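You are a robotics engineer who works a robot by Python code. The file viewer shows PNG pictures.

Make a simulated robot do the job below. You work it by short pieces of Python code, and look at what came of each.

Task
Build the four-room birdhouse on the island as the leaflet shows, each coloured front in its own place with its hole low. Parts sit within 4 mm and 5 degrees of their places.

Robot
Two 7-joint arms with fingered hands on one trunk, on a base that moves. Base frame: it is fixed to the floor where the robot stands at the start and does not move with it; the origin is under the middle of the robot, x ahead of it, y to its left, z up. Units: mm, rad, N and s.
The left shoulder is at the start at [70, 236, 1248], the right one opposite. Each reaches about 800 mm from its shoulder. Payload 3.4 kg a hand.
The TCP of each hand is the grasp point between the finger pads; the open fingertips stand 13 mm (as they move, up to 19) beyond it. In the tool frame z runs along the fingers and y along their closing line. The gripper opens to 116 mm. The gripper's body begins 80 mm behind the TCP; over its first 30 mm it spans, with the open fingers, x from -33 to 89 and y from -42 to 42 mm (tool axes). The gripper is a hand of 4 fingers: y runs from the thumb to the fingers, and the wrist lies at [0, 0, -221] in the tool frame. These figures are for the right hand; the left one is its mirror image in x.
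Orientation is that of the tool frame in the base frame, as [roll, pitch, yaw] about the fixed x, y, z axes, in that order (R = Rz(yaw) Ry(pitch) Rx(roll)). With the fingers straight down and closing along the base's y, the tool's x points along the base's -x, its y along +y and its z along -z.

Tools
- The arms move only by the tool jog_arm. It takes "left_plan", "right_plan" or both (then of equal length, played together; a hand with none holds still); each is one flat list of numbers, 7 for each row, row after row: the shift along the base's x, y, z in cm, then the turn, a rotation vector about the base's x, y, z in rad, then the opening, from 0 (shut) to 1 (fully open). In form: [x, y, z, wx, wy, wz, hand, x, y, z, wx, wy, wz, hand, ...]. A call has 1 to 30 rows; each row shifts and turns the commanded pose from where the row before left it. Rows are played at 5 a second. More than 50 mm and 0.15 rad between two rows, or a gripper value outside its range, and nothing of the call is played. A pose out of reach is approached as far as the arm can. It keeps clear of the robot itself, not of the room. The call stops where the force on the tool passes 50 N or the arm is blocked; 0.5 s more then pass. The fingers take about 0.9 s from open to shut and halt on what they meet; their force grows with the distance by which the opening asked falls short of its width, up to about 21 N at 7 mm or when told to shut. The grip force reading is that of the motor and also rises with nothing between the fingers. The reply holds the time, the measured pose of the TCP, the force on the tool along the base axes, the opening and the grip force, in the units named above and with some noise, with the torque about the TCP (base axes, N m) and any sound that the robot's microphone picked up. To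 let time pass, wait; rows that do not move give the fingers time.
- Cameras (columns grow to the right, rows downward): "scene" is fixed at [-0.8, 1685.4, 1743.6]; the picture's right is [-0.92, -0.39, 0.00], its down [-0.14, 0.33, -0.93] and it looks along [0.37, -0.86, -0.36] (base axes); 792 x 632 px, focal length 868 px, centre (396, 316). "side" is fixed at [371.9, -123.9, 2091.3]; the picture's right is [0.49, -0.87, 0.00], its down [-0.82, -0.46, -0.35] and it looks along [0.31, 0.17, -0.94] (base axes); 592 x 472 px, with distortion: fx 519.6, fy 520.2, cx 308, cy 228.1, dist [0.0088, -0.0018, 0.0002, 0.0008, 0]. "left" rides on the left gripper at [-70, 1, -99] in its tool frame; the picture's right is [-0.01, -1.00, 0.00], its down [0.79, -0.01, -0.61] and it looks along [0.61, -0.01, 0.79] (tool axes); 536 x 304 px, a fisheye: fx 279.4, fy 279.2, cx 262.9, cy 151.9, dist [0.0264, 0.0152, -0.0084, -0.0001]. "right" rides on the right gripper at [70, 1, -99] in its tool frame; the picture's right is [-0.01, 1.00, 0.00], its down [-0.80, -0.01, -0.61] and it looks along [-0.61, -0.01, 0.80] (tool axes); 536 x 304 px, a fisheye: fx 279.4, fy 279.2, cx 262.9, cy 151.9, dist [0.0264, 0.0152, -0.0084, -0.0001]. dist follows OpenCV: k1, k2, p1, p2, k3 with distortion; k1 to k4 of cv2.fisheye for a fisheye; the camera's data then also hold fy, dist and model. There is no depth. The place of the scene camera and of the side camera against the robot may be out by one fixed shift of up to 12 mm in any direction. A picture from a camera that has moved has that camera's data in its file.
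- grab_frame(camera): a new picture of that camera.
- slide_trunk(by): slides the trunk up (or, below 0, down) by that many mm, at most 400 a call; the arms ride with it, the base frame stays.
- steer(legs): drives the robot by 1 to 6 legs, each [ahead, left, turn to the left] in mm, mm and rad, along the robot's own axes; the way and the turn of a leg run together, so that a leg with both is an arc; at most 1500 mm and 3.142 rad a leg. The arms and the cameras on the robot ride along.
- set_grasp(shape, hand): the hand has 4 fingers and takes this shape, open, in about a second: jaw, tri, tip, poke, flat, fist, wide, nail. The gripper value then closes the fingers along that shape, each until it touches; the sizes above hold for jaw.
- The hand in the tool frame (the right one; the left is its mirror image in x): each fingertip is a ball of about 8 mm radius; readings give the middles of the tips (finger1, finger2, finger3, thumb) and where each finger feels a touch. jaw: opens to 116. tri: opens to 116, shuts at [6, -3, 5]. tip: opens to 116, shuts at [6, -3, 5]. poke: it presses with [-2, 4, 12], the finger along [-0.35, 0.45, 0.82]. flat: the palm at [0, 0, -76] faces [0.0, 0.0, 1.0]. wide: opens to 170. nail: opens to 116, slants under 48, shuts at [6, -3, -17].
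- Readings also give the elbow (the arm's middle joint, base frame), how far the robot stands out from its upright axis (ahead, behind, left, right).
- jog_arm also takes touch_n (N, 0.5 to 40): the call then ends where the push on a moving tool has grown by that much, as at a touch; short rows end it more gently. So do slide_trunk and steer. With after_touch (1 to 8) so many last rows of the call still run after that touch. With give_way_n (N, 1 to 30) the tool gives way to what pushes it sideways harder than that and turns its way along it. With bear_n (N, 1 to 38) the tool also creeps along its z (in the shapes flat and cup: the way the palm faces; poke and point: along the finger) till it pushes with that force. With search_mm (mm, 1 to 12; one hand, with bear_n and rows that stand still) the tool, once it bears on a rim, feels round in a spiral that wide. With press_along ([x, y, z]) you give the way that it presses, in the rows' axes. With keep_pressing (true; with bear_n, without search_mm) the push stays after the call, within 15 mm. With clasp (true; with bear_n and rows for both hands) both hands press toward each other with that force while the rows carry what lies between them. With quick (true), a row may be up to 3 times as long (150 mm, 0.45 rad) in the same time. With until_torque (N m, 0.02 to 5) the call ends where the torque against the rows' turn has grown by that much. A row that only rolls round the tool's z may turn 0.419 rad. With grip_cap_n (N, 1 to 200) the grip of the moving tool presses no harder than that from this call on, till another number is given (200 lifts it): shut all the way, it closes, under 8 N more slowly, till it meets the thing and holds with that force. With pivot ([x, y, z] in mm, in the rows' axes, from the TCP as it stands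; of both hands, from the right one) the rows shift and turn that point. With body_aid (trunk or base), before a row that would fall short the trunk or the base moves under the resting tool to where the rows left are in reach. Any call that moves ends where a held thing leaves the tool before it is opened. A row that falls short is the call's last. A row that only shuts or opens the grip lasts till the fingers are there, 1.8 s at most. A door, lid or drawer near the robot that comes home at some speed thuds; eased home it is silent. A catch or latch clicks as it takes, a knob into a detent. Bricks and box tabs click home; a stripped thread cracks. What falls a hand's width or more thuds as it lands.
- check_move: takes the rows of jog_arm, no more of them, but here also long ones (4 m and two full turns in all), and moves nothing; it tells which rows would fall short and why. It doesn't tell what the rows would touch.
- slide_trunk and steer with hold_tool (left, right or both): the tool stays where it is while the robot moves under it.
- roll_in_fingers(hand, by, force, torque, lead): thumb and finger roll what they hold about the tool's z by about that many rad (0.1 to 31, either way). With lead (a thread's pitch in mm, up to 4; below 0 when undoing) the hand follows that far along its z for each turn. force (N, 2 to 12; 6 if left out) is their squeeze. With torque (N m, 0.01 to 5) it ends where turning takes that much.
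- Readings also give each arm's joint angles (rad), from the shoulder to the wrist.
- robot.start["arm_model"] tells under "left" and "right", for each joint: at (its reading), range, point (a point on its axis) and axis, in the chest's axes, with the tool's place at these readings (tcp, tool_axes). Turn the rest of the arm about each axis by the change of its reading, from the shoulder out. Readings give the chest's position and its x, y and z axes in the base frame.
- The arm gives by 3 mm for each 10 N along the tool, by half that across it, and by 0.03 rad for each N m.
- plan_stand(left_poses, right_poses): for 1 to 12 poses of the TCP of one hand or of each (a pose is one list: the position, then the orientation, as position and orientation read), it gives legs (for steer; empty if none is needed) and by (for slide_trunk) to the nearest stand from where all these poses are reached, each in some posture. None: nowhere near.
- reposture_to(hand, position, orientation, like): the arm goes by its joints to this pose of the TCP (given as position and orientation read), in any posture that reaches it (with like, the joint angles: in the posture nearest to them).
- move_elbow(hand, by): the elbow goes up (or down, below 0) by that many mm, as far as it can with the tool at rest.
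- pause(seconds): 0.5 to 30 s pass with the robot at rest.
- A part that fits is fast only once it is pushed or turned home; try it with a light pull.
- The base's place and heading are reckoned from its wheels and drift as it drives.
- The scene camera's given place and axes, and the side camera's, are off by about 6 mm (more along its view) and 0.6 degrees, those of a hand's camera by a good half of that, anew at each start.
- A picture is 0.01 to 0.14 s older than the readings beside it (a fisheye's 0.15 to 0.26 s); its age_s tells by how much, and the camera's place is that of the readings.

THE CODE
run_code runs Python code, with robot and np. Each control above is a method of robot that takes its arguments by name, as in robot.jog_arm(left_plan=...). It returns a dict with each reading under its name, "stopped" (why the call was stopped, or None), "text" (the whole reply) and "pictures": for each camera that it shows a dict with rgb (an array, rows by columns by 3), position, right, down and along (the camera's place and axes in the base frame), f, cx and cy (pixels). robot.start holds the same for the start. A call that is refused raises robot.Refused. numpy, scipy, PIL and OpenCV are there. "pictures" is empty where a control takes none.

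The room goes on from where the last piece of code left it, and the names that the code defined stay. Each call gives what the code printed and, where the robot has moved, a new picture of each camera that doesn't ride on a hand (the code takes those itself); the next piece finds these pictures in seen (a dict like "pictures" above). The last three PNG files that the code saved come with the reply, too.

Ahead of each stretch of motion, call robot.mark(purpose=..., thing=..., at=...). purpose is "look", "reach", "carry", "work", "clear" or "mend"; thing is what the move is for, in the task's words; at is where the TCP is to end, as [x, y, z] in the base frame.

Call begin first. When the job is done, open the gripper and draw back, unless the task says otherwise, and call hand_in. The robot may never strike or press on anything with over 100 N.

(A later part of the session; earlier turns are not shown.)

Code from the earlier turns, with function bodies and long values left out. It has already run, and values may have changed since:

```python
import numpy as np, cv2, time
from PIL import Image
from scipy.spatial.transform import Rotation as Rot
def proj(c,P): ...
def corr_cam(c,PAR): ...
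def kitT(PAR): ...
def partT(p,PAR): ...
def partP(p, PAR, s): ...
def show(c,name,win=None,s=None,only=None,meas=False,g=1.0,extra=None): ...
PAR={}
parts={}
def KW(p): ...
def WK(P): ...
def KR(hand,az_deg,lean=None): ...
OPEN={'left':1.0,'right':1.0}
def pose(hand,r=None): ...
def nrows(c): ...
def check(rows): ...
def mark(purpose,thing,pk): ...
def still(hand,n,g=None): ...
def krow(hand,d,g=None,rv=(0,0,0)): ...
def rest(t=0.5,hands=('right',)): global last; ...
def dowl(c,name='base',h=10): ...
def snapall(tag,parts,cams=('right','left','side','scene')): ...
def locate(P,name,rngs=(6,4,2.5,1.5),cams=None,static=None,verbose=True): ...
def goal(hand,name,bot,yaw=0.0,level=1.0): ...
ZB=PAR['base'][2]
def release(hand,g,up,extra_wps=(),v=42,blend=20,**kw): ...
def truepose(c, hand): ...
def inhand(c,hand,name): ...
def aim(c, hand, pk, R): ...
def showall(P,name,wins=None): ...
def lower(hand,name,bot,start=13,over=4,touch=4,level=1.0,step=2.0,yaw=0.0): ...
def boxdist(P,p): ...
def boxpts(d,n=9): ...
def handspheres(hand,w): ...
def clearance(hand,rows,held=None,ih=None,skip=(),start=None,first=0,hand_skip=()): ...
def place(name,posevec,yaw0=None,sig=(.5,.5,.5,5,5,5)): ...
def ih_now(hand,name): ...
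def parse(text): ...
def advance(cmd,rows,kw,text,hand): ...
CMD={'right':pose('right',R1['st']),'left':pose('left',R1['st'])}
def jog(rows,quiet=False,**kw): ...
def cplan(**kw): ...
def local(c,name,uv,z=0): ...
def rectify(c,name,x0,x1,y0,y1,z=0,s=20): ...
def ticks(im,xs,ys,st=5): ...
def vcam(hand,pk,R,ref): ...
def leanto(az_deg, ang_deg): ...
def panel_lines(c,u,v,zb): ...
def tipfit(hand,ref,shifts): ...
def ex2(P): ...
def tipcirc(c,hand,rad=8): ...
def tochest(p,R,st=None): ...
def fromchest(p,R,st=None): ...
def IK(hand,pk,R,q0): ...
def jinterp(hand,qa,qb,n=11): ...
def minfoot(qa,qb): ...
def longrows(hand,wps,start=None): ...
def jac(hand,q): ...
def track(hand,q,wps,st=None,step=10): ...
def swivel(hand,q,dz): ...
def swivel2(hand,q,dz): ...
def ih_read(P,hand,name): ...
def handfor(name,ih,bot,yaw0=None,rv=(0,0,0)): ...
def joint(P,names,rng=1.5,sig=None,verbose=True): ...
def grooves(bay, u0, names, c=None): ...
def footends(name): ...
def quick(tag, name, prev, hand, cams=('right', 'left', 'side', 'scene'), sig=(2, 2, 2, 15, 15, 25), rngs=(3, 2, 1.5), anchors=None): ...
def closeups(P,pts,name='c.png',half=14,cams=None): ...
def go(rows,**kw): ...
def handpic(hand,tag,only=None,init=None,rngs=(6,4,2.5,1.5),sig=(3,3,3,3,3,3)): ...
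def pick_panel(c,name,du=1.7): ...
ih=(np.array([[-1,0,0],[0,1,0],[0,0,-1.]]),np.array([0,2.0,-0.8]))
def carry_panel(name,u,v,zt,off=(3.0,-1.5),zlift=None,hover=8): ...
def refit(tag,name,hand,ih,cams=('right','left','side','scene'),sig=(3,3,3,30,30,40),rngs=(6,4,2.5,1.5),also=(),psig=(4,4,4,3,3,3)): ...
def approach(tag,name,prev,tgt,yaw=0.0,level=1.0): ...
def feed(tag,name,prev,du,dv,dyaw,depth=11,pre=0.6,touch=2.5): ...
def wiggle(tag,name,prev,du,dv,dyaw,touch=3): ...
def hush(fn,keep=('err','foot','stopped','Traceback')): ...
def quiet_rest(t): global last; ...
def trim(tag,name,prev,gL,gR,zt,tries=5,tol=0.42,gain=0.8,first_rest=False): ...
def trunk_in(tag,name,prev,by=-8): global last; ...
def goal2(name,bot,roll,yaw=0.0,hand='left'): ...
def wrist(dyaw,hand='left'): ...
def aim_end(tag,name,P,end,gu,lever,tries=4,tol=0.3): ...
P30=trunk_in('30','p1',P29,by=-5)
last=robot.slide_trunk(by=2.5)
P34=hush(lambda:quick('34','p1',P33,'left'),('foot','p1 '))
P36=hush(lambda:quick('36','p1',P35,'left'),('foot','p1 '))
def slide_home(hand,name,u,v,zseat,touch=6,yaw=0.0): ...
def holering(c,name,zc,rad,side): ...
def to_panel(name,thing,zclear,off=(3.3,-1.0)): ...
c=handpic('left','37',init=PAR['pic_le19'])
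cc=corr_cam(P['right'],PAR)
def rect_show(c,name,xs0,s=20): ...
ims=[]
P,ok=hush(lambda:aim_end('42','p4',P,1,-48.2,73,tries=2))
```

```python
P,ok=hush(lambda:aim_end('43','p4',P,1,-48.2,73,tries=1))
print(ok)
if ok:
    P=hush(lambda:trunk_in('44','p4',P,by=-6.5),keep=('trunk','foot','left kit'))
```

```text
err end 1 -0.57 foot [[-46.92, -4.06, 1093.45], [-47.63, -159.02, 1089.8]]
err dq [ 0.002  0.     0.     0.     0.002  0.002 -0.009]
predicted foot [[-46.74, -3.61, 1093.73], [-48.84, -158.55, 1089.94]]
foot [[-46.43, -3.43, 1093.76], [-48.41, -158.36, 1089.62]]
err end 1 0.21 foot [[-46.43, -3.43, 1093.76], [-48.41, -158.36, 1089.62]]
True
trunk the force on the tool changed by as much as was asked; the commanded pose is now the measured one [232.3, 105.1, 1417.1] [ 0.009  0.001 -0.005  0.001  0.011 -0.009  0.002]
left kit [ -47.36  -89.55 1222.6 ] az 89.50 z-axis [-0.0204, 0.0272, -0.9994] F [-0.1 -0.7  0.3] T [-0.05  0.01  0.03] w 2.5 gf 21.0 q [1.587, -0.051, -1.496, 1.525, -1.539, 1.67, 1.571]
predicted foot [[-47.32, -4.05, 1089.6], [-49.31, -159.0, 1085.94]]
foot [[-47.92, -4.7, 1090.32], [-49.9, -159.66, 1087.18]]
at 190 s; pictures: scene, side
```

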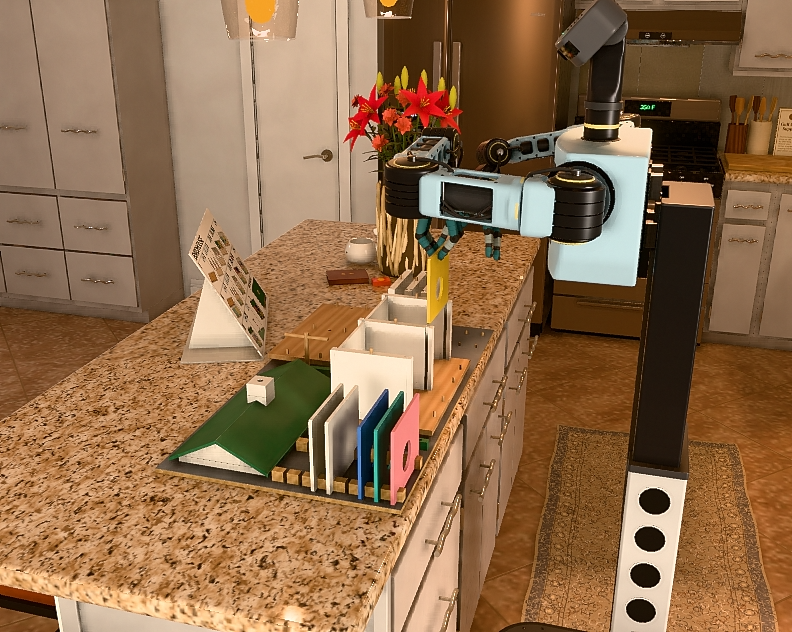

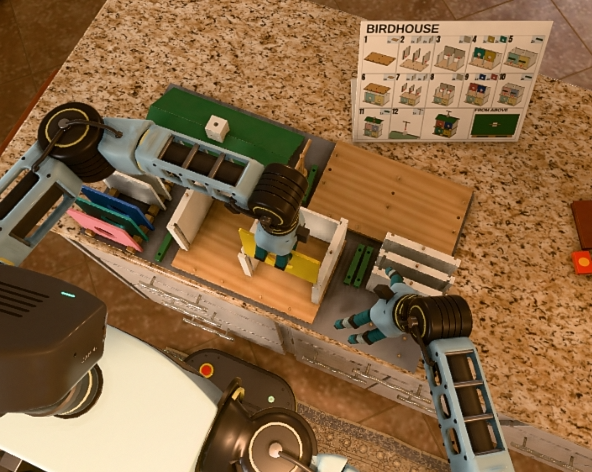

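```python
CMD['left']=pose('left')
def roll_about(name,end,droll,pre=0.8,dyaw=0.0,n=4,hand='left'):
    f=KW(footends(name)[end]); p=pose(hand)[0]; Rk=kitT(PAR)[0]
    rows=[krow(hand,[0,0,-pre])]; q=p.copy()
    for i in range(n):
        rv=Rk@np.array([droll,0,dyaw])/n; q2=f+Rot.from_rotvec(rv).apply(q-f); rows.append(np.r_[(q2-q)/10,rv,OPEN[hand]]); q=q2
    return np.array(rows)
rows=roll_about('p4',1,-0.04,dyaw=0.001)
r=jog({'left':rows},quiet=True); rest(hands=('left',))
P=hush(lambda:quick('45','p4',P,'left'))
```

```text
t 191.5 stopped None
left kit [ -45.5   -84.02 1218.8 ] az 89.50 z-axis [-0.0207, -0.0168, -0.9996] F [0.2 0.2 2.5] T [-0.16  0.02  0.01] w 2.5 gf 21.1 q [1.569, 0.003, -1.492, 1.585, -1.555, 1.63, 1.576]
  | left_fingertips: [[-19.2, 8.8, 3.9], [20.0, 8.5, 4.3], [18.4, -7.2, 3.8], [-18.6, -7.8, 3.9]]
  | left_touch: [[-19.2, 3.0, 3.4], [18.6, 3.0, 3.7], [18.8, -3.1, 4.0], [-19.1, -3.3, 3.9]]
predicted foot [[-45.96, -5.32, 1082.72], [-47.63, -160.27, 1086.41]]
foot [[-48.07, -7.89, 1082.08], [-50.14, -162.75, 1088.44]]
at 191 s; pictures: scene, side
```

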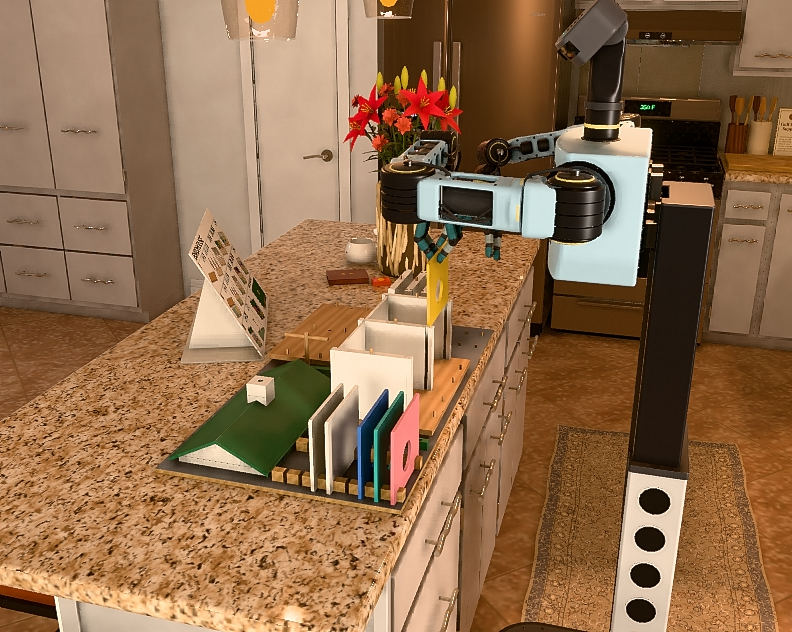

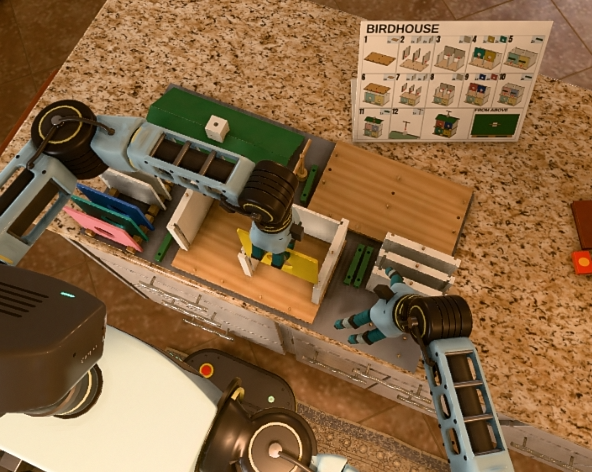

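```python
locate(P,'p4',rngs=(3,2,1.5)); joint(P,['w3','w4','p4']); print(footends('p4').round(2).tolist())
show(P['right'],'a.png',(250,95,350,290),6)
ims=[]
for cam in ('side','scene'):
    c_=P[cam]; cc=corr_cam(c_,PAR); m=proj(cc,partP(c_['parts']['p4'],PAR,[0,0,-0.7]))[0]; w=(int(m[0]-50),int(m[1]-50),int(m[0]+50),int(m[1]+50))
    ims.append(np.vstack([show(c_,None,w,7,only=['p4']),show(c_,None,w,7,only=[])]))
Image.fromarray(np.hstack(ims)).save('b.png')
show(P['left'],'c.png')
```

```text
res [('ri45', 879, 0.27), ('le45', 243, 0.2), ('si45', 47, 0.18), ('sc45', 74, 0.32)]
p4 [ -46.48  -79.72 1222.11  -13.72  -41.24   19.09] sd [0.14 0.43 0.36 1.02 4.85 1.46] bottom centre [ -49.09  -85.37 1085.25] [('right', 124), ('left', 38), ('side', 47), ('scene', 74)]
res [('ri45', 880, 0.21), ('le45', 239, 0.21), ('si45', 161, 0.21), ('sc45', 159, 0.26)]
w3 [  19.8  -164.97 1087.21    3.5    12.82    0.31] [0.14 0.13 0.13 1.4  1.39 1.38]
w4 [  20.53   -0.12 1086.95   -4.2     1.69   -0.79] [0.23 0.23 0.13 3.19 2.41 1.97]
p4 [ -46.43  -79.99 1221.93  -13.16  -40.36   18.28] [0.14 0.44 0.36 1.02 4.84 1.46]
[[-47.95, -8.09, 1081.92], [-49.93, -162.95, 1088.21]]
at 191 s; pictures: a.png, b.png, c.png
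```

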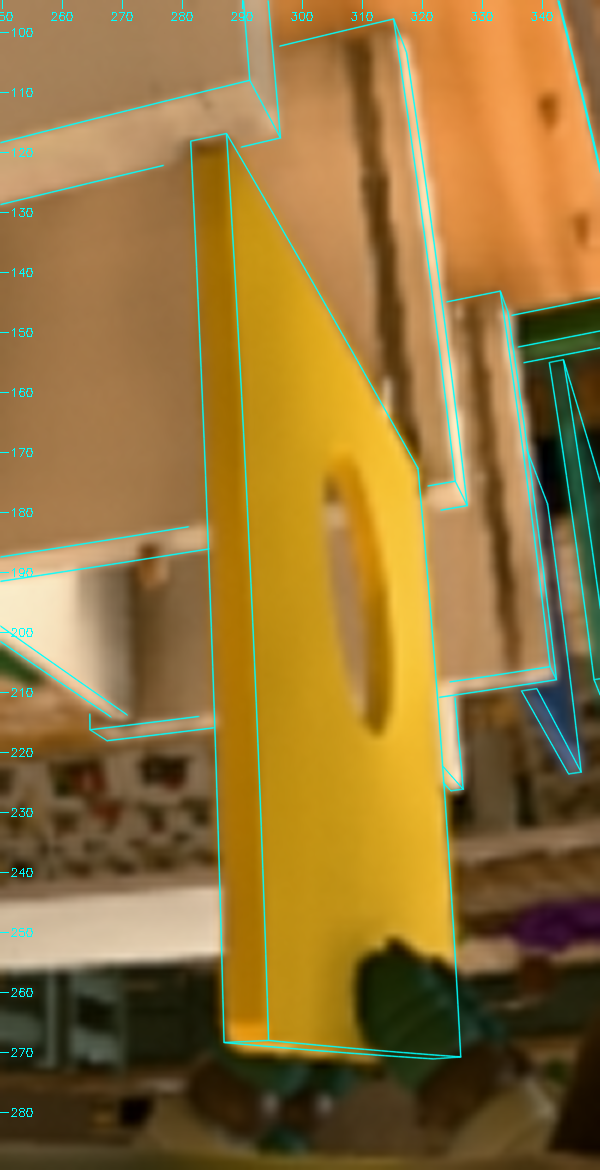

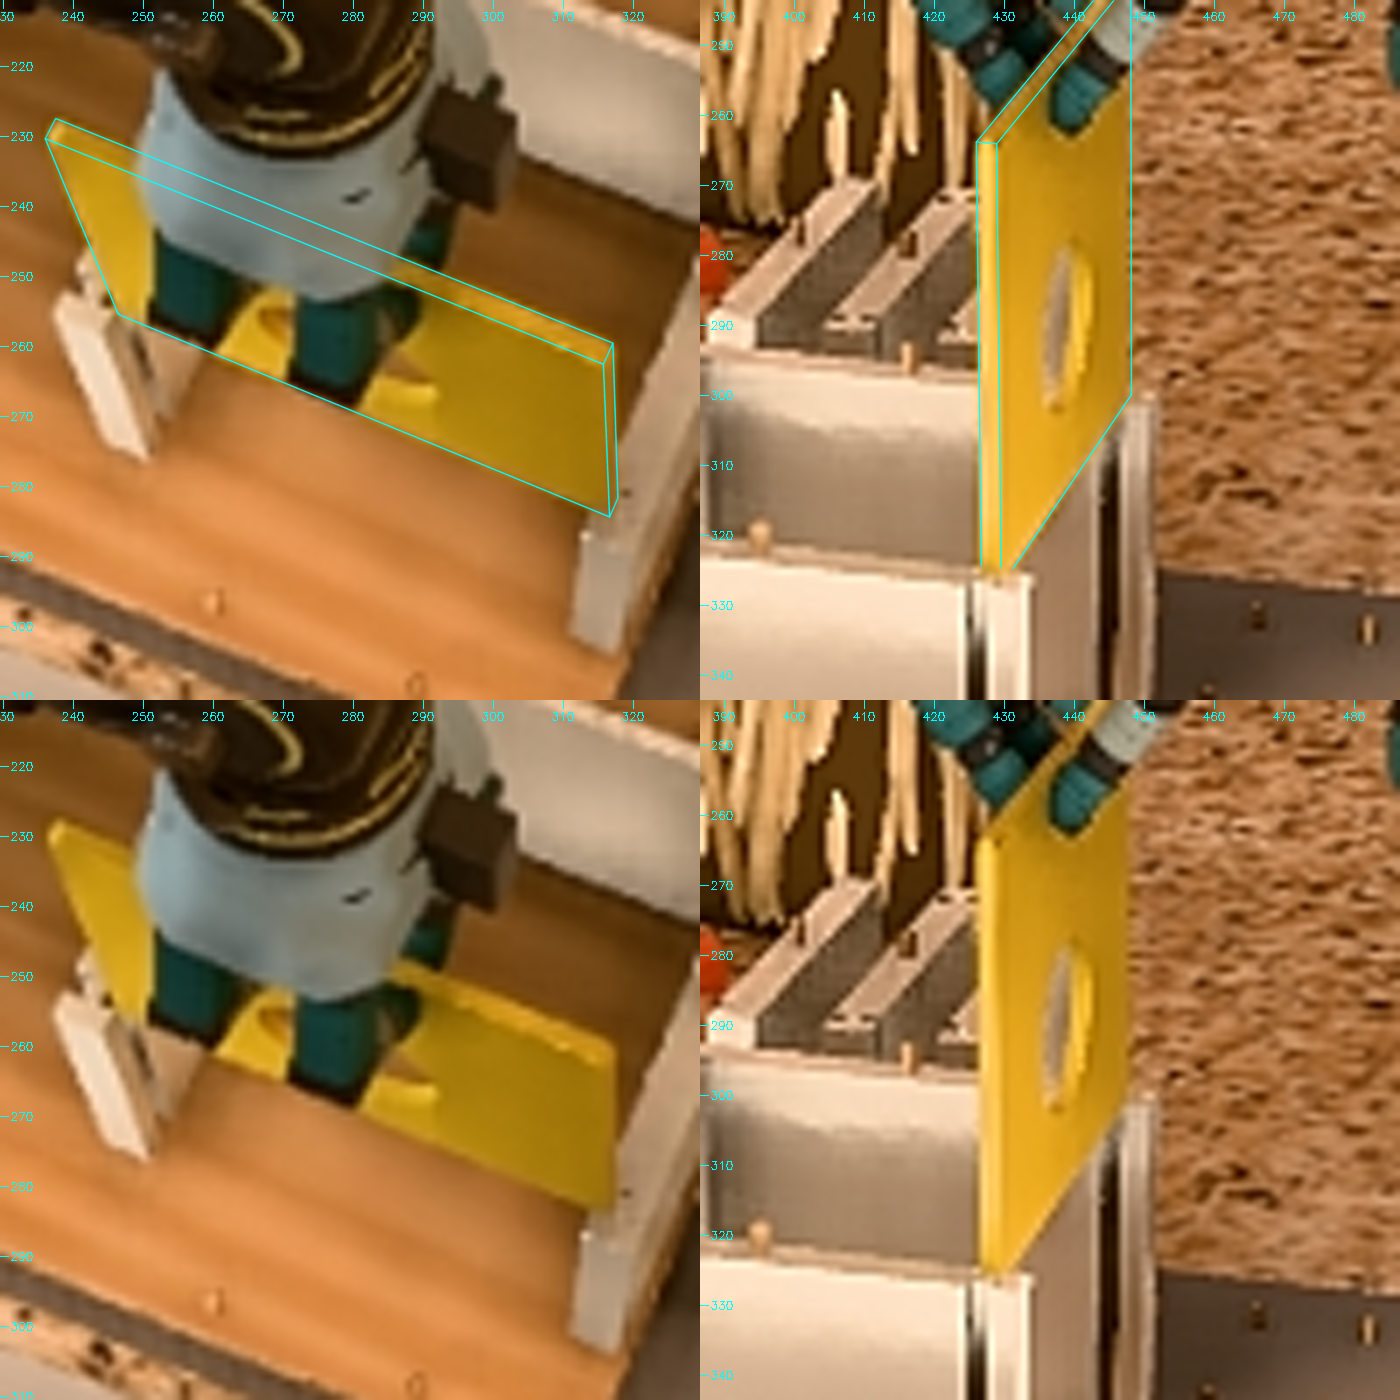

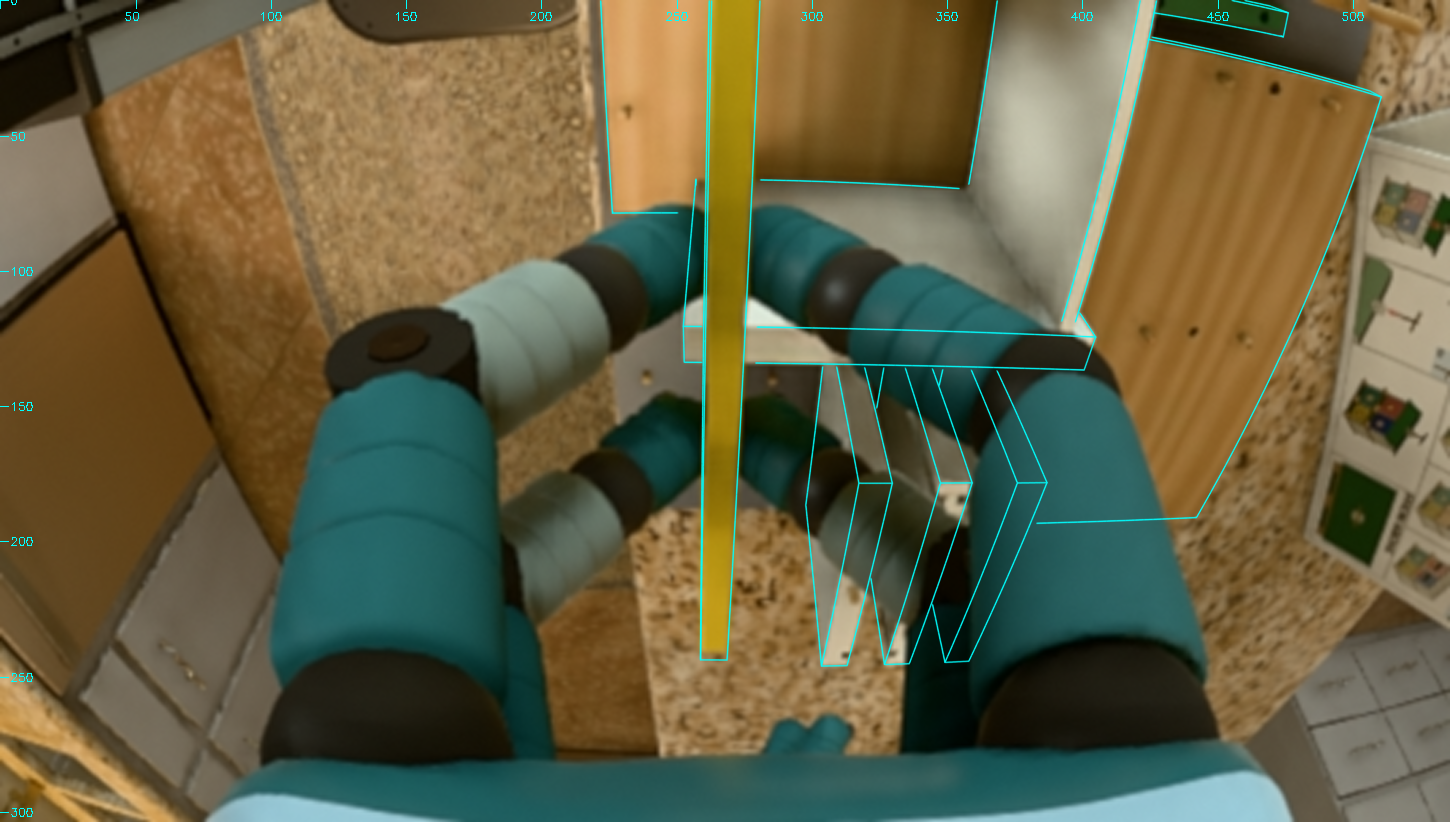

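```python
r=jog({'left':np.array([krow('left',[0,1.0,0.1])]*3)},quiet=True); rest(hands=('left',))
P=hush(lambda:quick('46','p4',P,'left'))
joint(P,['w3','w4','p4']); print(footends('p4').round(2).tolist())
```

```text
t 192.8 stopped None
left kit [ -46.95  -81.74 1220.5 ] az 89.50 z-axis [-0.0207, -0.0168, -0.9996] F [ 0.1 -0.   0.7] T [-0.15  0.02  0.01] w 2.5 gf 21.1 q [1.567, 0.012, -1.492, 1.597, -1.555, 1.632, 1.578]
  | left_fingertips: [[-19.2, 8.8, 3.9], [20.0, 8.5, 4.3], [18.4, -7.2, 3.8], [-18.6, -7.8, 3.9]]
  | left_touch: [[-18.8, 2.9, 4.2], [19.3, 3.2, 4.7], [19.4, -2.9, 3.9], [-18.5, -3.5, 3.7]]
predicted foot [[-49.35, -5.83, 1083.61], [-51.34, -160.68, 1089.92]]
foot [[-47.62, -4.45, 1081.62], [-49.48, -159.35, 1086.72]]
res [('ri46', 886, 0.2), ('le46', 225, 0.26), ('si46', 151, 0.17), ('sc46', 151, 0.26)]
w3 [  19.75 -162.75 1087.18    2.97   -1.62   -1.5 ] [0.15 0.14 0.13 1.61 1.46 1.46]
w4 [  20.52   -0.11 1086.99   -3.61    2.12   -0.63] [0.22 0.23 0.13 3.23 2.46 1.95]
p4 [ -46.5   -77.14 1221.32  -12.92  -34.12   16.13] [0.14 0.44 0.38 1.21 5.2  1.53]
[[-47.73, -4.37, 1081.76], [-49.69, -159.27, 1087.08]]
at 193 s; pictures: scene, side
```

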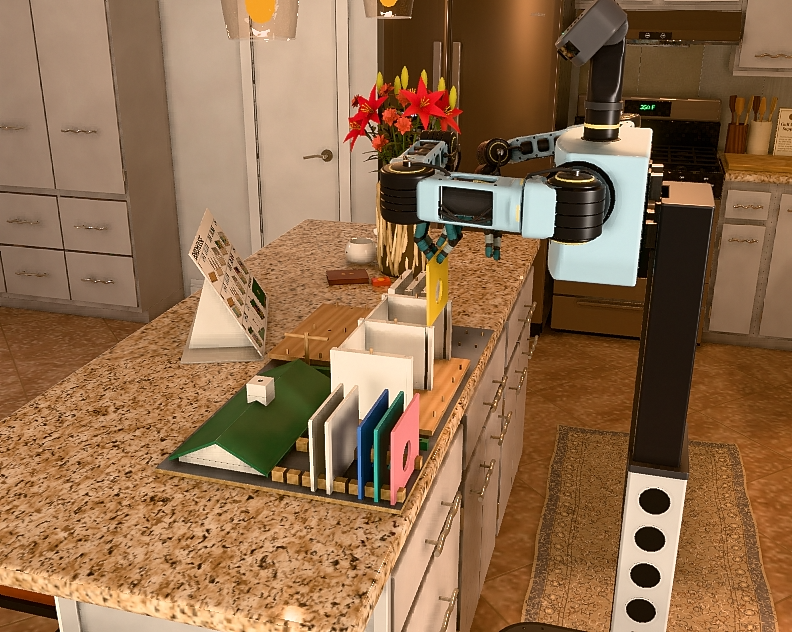

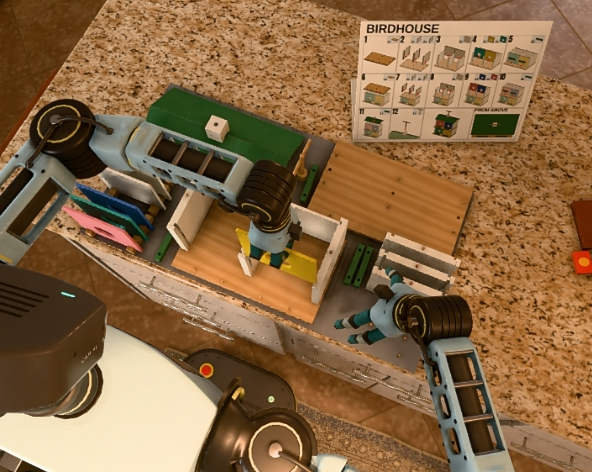

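```python
r=jog({'left':np.array([krow('left',[0.1,0,-0.15],rv=(0,0,0.005))]*5)},quiet=True); rest(hands=('left',))
P=hush(lambda:quick('47','p4',P,'left'))
```

```text
t 194.8 stopped None
left kit [ -45.93  -79.95 1219.5 ] az 90.82 z-axis [-0.0174, -0.0132, -0.9998] F [ 0.3  0.3 -0.2] T [0.   0.01 0.01] w 2.1 gf 21.0 q [1.569, 0.012, -1.494, 1.599, -1.555, 1.632, 1.604]
  | left_fingertips: [[-19.2, 8.8, 3.9], [20.0, 8.5, 4.3], [18.4, -7.2, 3.8], [-19.2, -7.6, 4.3]]
  | left_touch: [[-18.6, 3.2, 4.0], [18.8, 3.1, 4.4], [18.9, -3.3, 3.8], [-18.9, -3.2, 4.1]]
predicted foot [[-48.11, -2.04, 1081.07], [-46.51, -156.97, 1085.76]]
foot [[-49.29, -2.27, 1083.01], [-47.73, -157.23, 1085.9]]
at 195 s; pictures: scene, side
```

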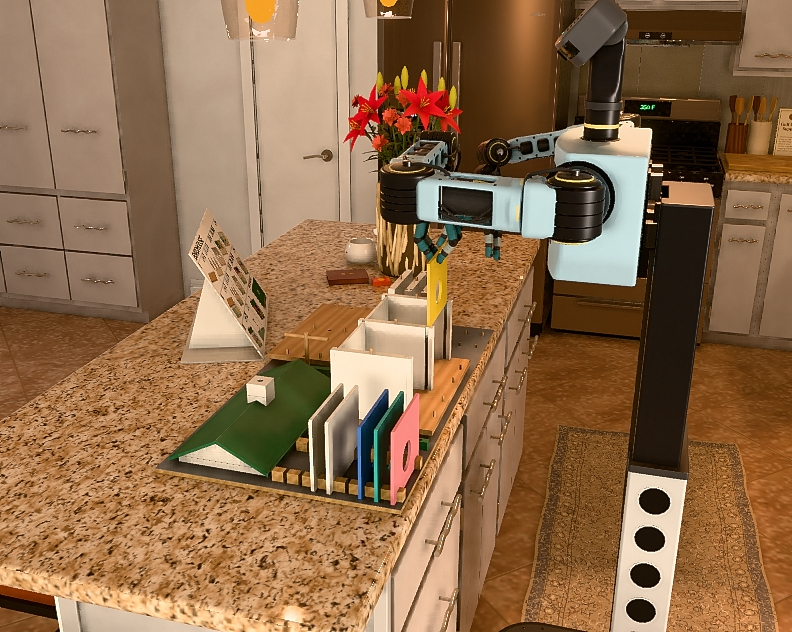

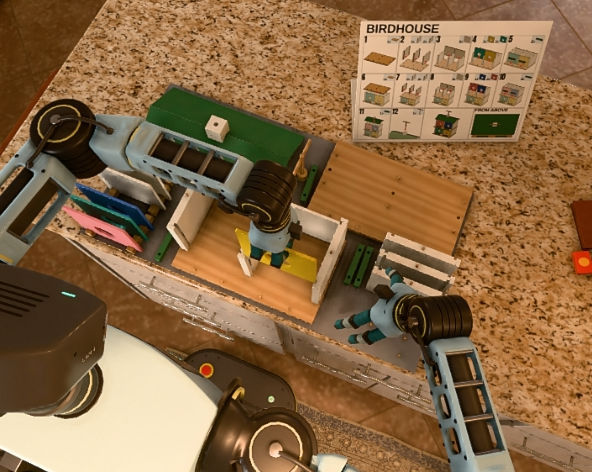

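```python
h=slide_home('left','p4',-48.2,-81.3,ZB,touch=5); rest(hands=('left',))
P=hush(lambda:quick('48','p4',P,'left'))
```

```text
t 201.7 stopped stopped in row 18 (left hand): the force on the tool changed by as much as was asked; the commanded pose now lies on the row's line, as far along as the tool got
left kit [ -48.01  -85.64 1081.6 ] az 90.48 z-axis [-0.0076, 0.0039, -1.0] F [ 0.3 -0.2 -0.6] T [-0.02 -0.05 -0.01] w 2.2 gf 21.3 q [1.372, -0.035, -1.726, 1.506, -1.756, 1.415, 1.581]
  | left_fingertips: [[-19.2, 8.8, 3.9], [20.0, 8.5, 4.3], [18.4, -7.2, 3.8], [-19.2, -7.6, 4.3]]
  | left_touch: [[-19.2, 3.5, 3.5], [19.4, 2.4, 3.6], [19.1, -2.7, 4.4], [-19.8, -2.4, 3.2]]
  | left joints allow a turn about the tool's z of: [4.538, -1.396]
  | stopped in row 18 (left hand): the force on the tool changed by as much as was asked; the commanded pose now lies on the row's line, as far along as the tool got
foot above seat -0.28
t 202.2 stopped None
left kit [ -48.17  -85.32 1081.7 ] az 90.48 z-axis [-0.0056, 0.004, -1.0] F [ 0.5 -0.5 -0.1] T [-0.03 -0.04  0.  ] w 2.2 gf 21.2 q [1.372, -0.035, -1.726, 1.506, -1.756, 1.415, 1.581]
  | left_fingertips: [[-19.2, 8.8, 3.9], [20.0, 8.5, 4.3], [18.4, -7.2, 3.8], [-19.2, -7.6, 4.3]]
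  | left_touch: [[-18.8, 2.7, 4.2], [19.1, 2.6, 3.2], [18.2, -3.4, 4.7], [-18.7, -2.7, 3.5]]
predicted foot [[-49.45, -5.3, 946.53], [-48.84, -160.3, 946.78]]
foot [[-49.32, -3.76, 948.67], [-48.72, -158.75, 947.16]]
at 202 s; pictures: scene, side
```

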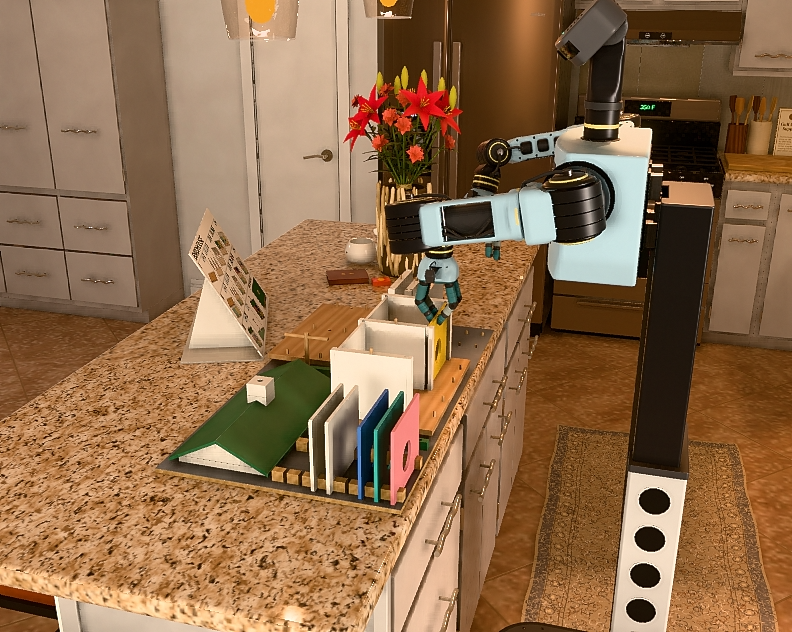

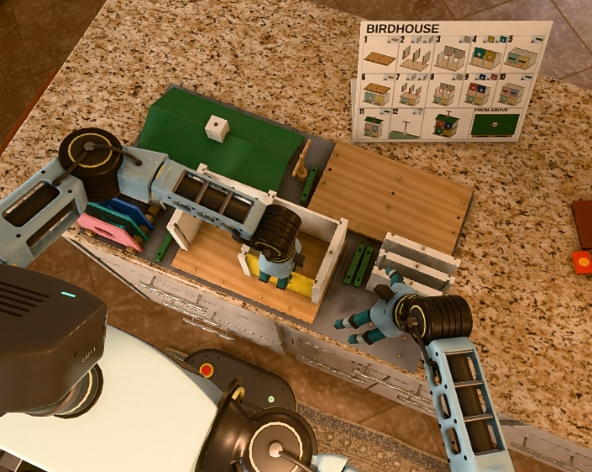

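```python
place('p4',[-48.2,-81.3,ZB+137,0,0,0],np.pi/2)
mark('clear','yellow front',[-48,-85,1130])
r=jog({'left':still('left',1,16/116)},quiet=True)
rows=to_panel('p6','teal front',1130,off=(2.6,-1.0))
r=go(rows); rest(hands=('left',))
c=handpic('left','49',init=PAR['pic_'+c['id']].copy())
show(c,'a.png')
```

```text
14 [('hand-p6', 5.4, 13), ('hand-p5', 7.6, 13), ('hand-p7', 11.7, 13)] (array([ 1.725,  0.003, -1.558,  1.587, -1.418,  1.579,  1.588]), np.float64(0.0))
t 207.3 stopped None
left kit [ -66.02  332.68 1080.6 ] az 89.85 z-axis [0.0046, -0.0, -1.0] F [0.1 0.2 0. ] T [-0.01  0.   -0.02] w 8.9 gf 0.1 q [1.342, 1.461, -1.742, 2.229, -1.845, 1.272, 0.813]
  | left_fingertips: [[-19.1, 11.8, 4.6], [19.1, 11.8, 4.2], [19.1, -12.0, 5.8], [-19.2, -12.4, 4.4]]
  | left joints allow a turn about the tool's z of: [3.84, -2.094]
t 207.8 stopped None
left kit [ -65.84  332.46 1080.5 ] az 89.85 z-axis [0.0046, -0.0, -1.0] F [-0.1 -0.3  0.1] T [-0.01 -0.01  0.01] w 8.9 gf 0.0 q [1.342, 1.459, -1.742, 2.229, -1.845, 1.272, 0.813]
  | left_fingertips: [[-19.1, 11.8, 4.6], [19.1, 11.8, 4.2], [19.1, -12.0, 5.8], [-19.2, -12.4, 4.4]]
res [('le49', 266, 0.39)]
le49 [ 0.53 -0.28 -1.81 -2.29 -0.62  0.64] [0.97 0.54 0.55 0.08 0.28 0.19]
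true [ -68.18  332.61 1079.58] az 89.92 [ 0.003  0.001 -1.   ] offset [-2.33  0.15 -0.92]
at 208 s; pictures: scene, side, a.png
```

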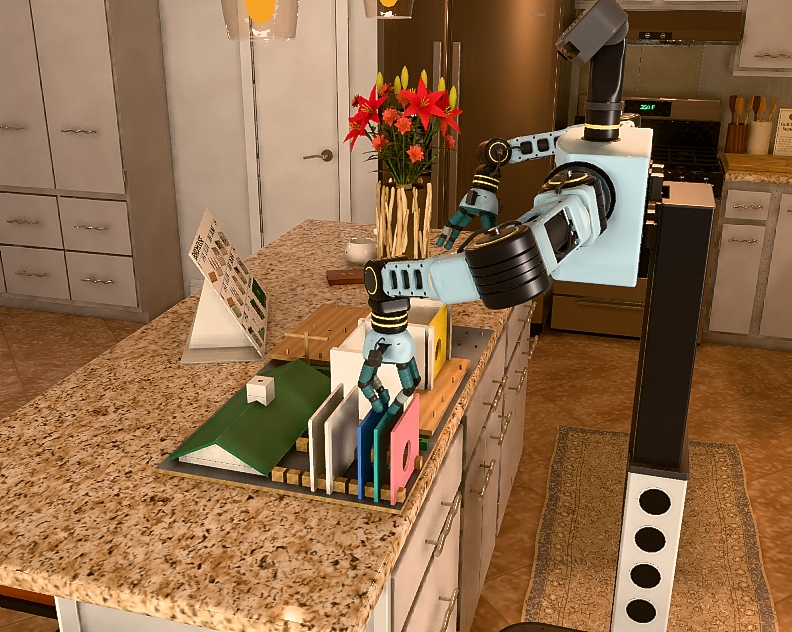

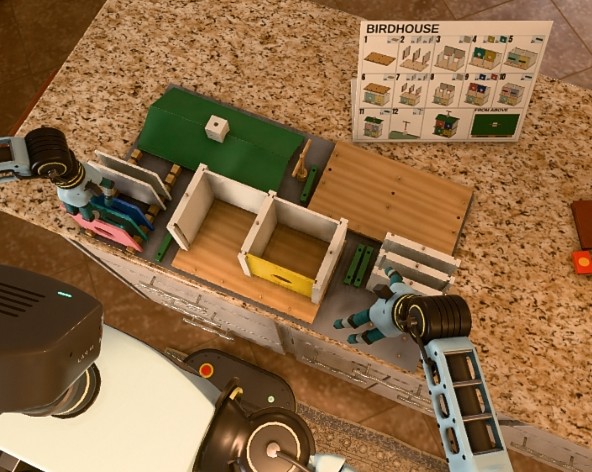

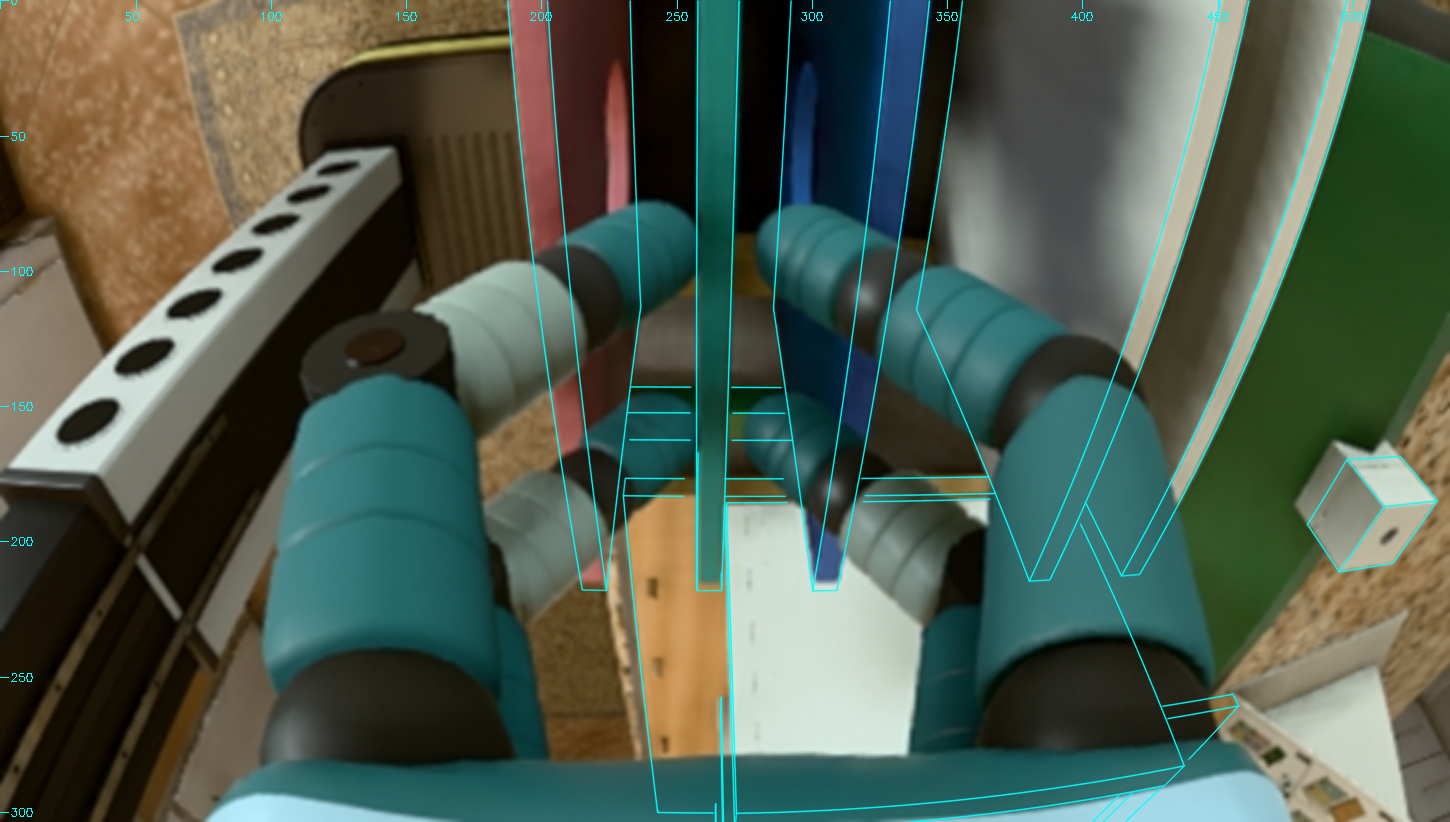

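```python
r=hush(lambda:pick_panel(c,'p6',du=-0.1),keep=('left kit','stopped','touch'))
c2_=handpic('left','50',only=[n for n in parts if n!='p6'],init=PAR['pic_'+c['id']].copy())
show(c2_,'a.png')
g=grooves(81,-48,['w5','w4']); print(g.round(2))
print(check(cplan(left=[(KW([-67,332,1247]),None),(KW([-48,81,1247]),KR('left',90))])))
```

```text
t 210.0 stopped None
left kit [ -67.79  336.51 1064.9 ] az 89.85 z-axis [0.0046, -0.0, -1.0] F [-0.2 -0.8 -0.8] T [-0.01  0.01  0.02] w 8.9 gf 0.0 q [1.309, 1.456, -1.759, 2.206, -1.878, 1.229, 0.806]
t 211.0 stopped None
left kit [ -68.02  336.24 1064.6 ] az 89.85 z-axis [0.0046, -0.0, -1.0] F [ 0.3 -0.1  0.4] T [0.01 0.02 0.01] w 4.7 gf 21.5 q [1.307, 1.454, -1.759, 2.206, -1.878, 1.229, 0.808]
  | left_touch: [[-18.2, 2.6, 3.2], [19.6, 2.9, 4.2], [19.8, -3.3, 3.8], [-18.7, -2.6, 2.6]]
res [('le50', 213, 0.37)]
le50 [ 2.32 -0.4  -3.22 -1.38 -1.88 -0.59] [0.91 0.55 0.67 0.08 0.26 0.18]
true [ -69.48  338.32 1063.76] az 89.98 [ 0.002  0.002 -1.   ] offset [-1.46  2.08 -0.84]
[[ -48.27  157.54 1086.98]
 [ -47.46    5.64 1086.96]]
every row is in reach
left fingertips at the last pose, as now bent (base frame): [[575.0, 231.0, 1243.0], [580.0, 193.0, 1243.0], [596.0, 195.0, 1243.0], [591.0, 233.0, 1244.0]]
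at 211 s; pictures: scene, side, a.png
```

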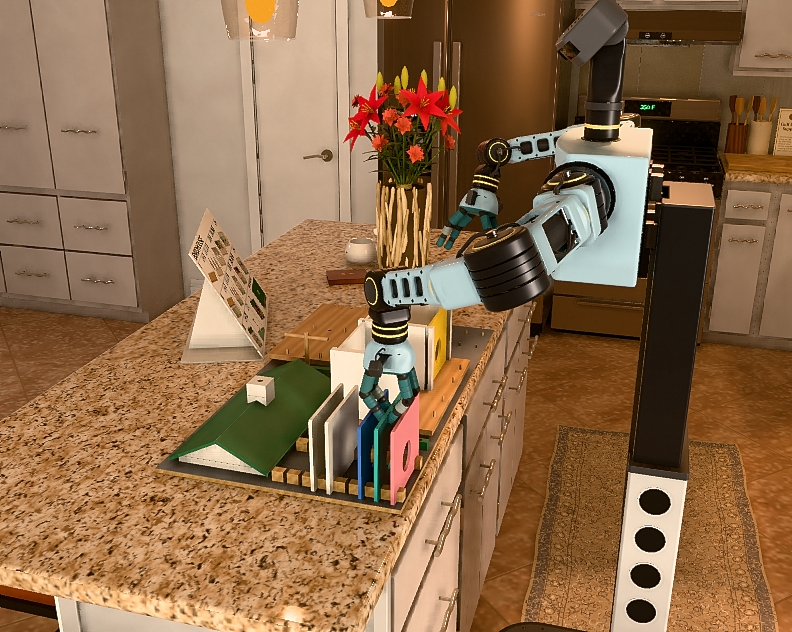

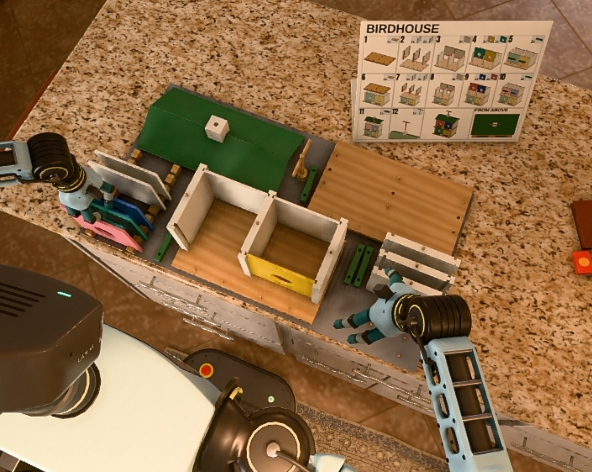

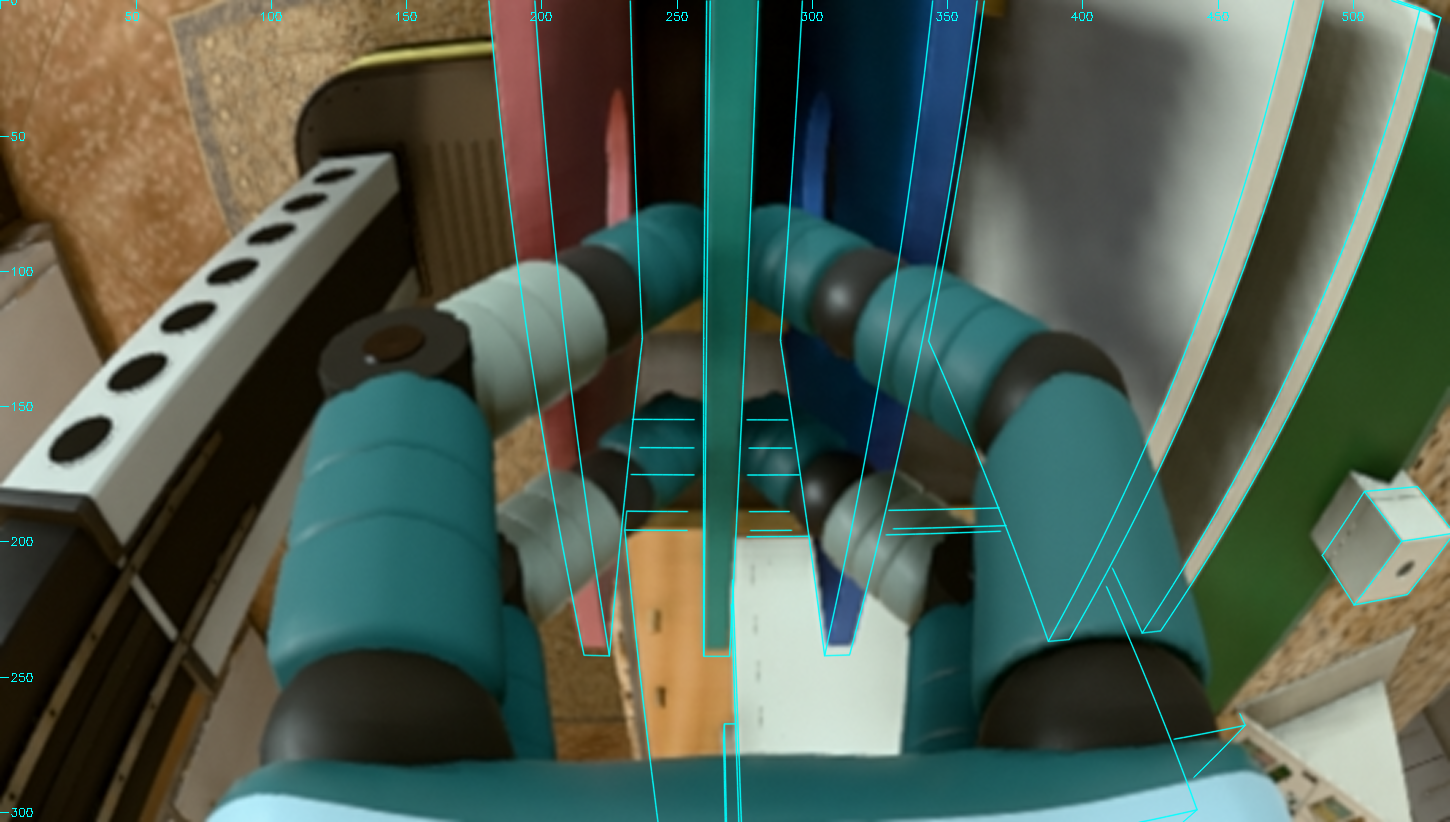

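```python
parts['p6']=dict(parts['p6'],edges=range(12))
ih=(ih[0],np.array([3.0,1.5,-0.8]))
def carry2(name,u,v,zt,roll,hover=4,off=(0,0,0),zl=None):
    # carry the held panel so that its foot centre ends at (u,v), rolled, its low corner 'hover' above zt
    p0=WK(CMD['left'][0]); pg,Rg=handfor(name,ih,[u+off[0],v+off[1],zt+hover+abs(roll)*77.5+off[2]],rv=(roll,0,0)); pk=WK(pg); zl=zl or zt+137+24
    rows=cplan(v=40,blend=[45,12],left=[(KW([p0[0],p0[1],zl]),None),(KW([pk[0],pk[1],zl]),Rg),(pg,None)])
    print(pk.round(1),len(rows['left']),clearance('left',rows['left'],name,ih,first=1)); print(check(rows).split('\n')[0]); return rows
rows=carry2('p6',-48.0,80.0,1087,-0.05,hover=4,off=(0.5,-1.0,0))
print(track('left',last['left_joint angles'],[([-68,336,1247],KR('left',90)),([-47,81,1247],KR('left',90)),([-47,81,1083],KR('left',90))]))
```

```text
[ -46.    88.8 1230.8] 13 [('held-w5', 4.0, 12), ('held-w4', 11.7, 12), ('held-p4', 15.9, 12), ('held-p5', 21.8, 3), ('held-p7', 22.0, 1), ('hand-p5', 22.7, 1), ('hand-p7', 24.1, 1)]
every row is in reach
(array([ 1.397,  0.557, -1.756,  2.005, -1.825,  1.386,  1.488]), np.float64(0.0))
at 211 s; pictures: scene, side
```

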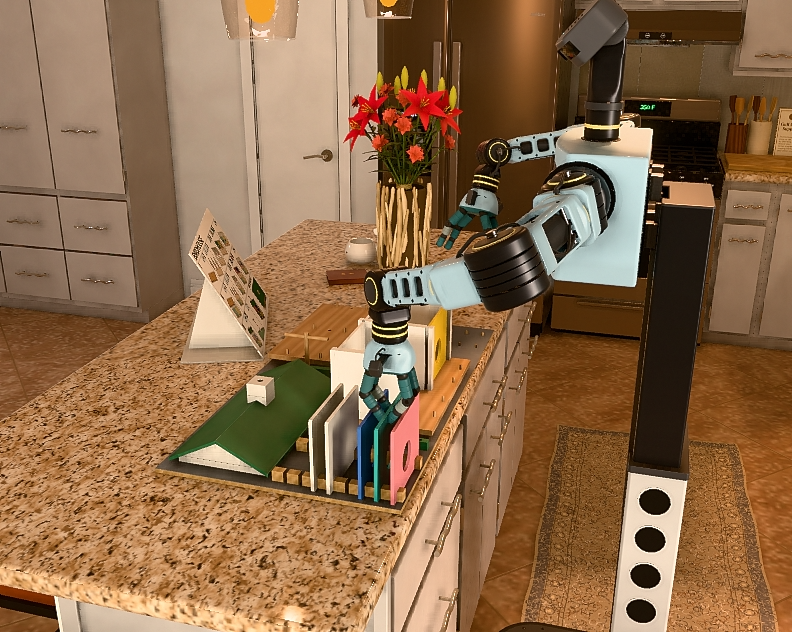

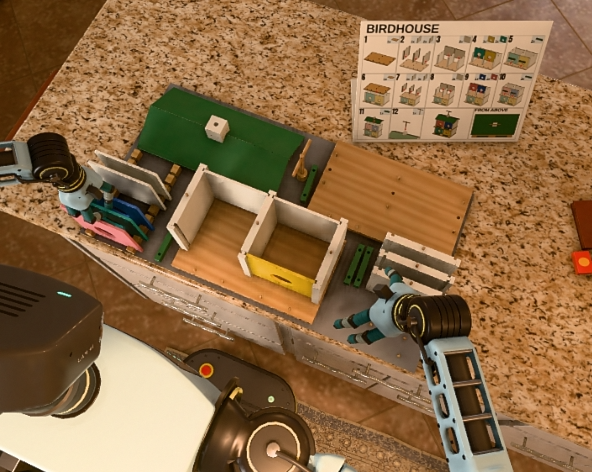

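```python
mark('carry','teal front',[-48,81,1083])
r=go(rows); rest(hands=('left',))
P=refit('51','p6','left',ih,also=['w5','w4'])
print(grooves(81,-48,['w5','w4']).round(2))
showall(P,'p6')
```

```text
t 214.2 stopped None
left kit [ -45.93   89.6  1230.  ] az 89.96 z-axis [0.0016, -0.048, -0.9988] F [ 0.3  0.4 -1.2] T [-0.02 -0.05  0.02] w 4.5 gf 20.8 q [1.663, 0.661, -1.553, 2.119, -1.468, 1.548, 1.461]
  | left_fingertips: [[-18.5, 8.7, 4.7], [19.0, 7.9, 3.7], [19.4, -8.6, 4.5], [-18.3, -7.3, 2.5]]
  | left_touch: [[-18.5, 3.1, 4.3], [18.6, 3.3, 3.8], [19.1, -3.0, 3.4], [-18.2, -3.0, 3.1]]
  | left joints allow a turn about the tool's z of: [4.363, -1.571]
t 214.7 stopped None
left kit [ -44.56   88.43 1229.8 ] az 89.96 z-axis [0.0016, -0.048, -0.9988] F [-0.2  0.  -0.5] T [-0.02  0.01 -0.02] w 4.5 gf 21.0 q [1.663, 0.661, -1.553, 2.119, -1.47, 1.546, 1.461]
  | left_fingertips: [[-18.5, 8.7, 4.7], [19.0, 7.9, 3.7], [19.4, -8.6, 4.5], [-18.3, -7.3, 2.5]]
  | left_touch: [[-19.3, 3.5, 4.9], [18.7, 3.0, 4.6], [19.2, -2.1, 3.8], [-19.7, -3.1, 2.6]]
res [('ri51', 782, 0.21)]
ri51 [ 0.67  2.77  0.12 -0.18 -0.97 -0.98] [0.36 0.44 0.45 0.18 0.15 0.14]
res [('le51', 330, 0.32)]
le51 [-0.48  0.33 -2.74 -1.2  -2.13  0.9 ] [0.8  0.95 0.55 0.41 0.37 0.24]
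guess [ -47.23   86.48 1228.71    1.7   -48.5    -0.11]
res [('ri51', 860, 0.21), ('le51', 388, 0.33), ('si51', 61, 0.35), ('sc51', 84, 0.32)]
p6 [ -46.05   87.31 1230.94    5.21  -44.85  -13.52] sd [0.15 0.43 0.35 0.81 4.88 1.53] bottom centre [ -44.2    81.16 1094.09] [('right', 78), ('left', 58), ('side', 61), ('scene', 84)]
res [('ri51', 859, 0.21), ('le51', 389, 0.32), ('si51', 177, 0.26), ('sc51', 197, 0.25)]
w5 [  19.69  162.79 1086.89    6.72    0.85    0.87] [0.17 0.24 0.15 2.93 2.56 2.15]
w4 [  19.9     0.06 1087.04   -4.69   -0.21   -2.68] [0.18 0.15 0.13 2.08 1.67 1.72]
p6 [ -46.05   87.35 1230.93    5.43  -44.8   -13.63] [0.15 0.43 0.35 0.82 4.88 1.54]
foot [[-44.58, 158.64, 1090.6], [-43.79, 3.79, 1097.55]]
[[ -48.27  156.84 1086.94]
 [ -48.07    5.87 1086.86]]
at 215 s; pictures: scene, side, a.png, b.png, c.png
```

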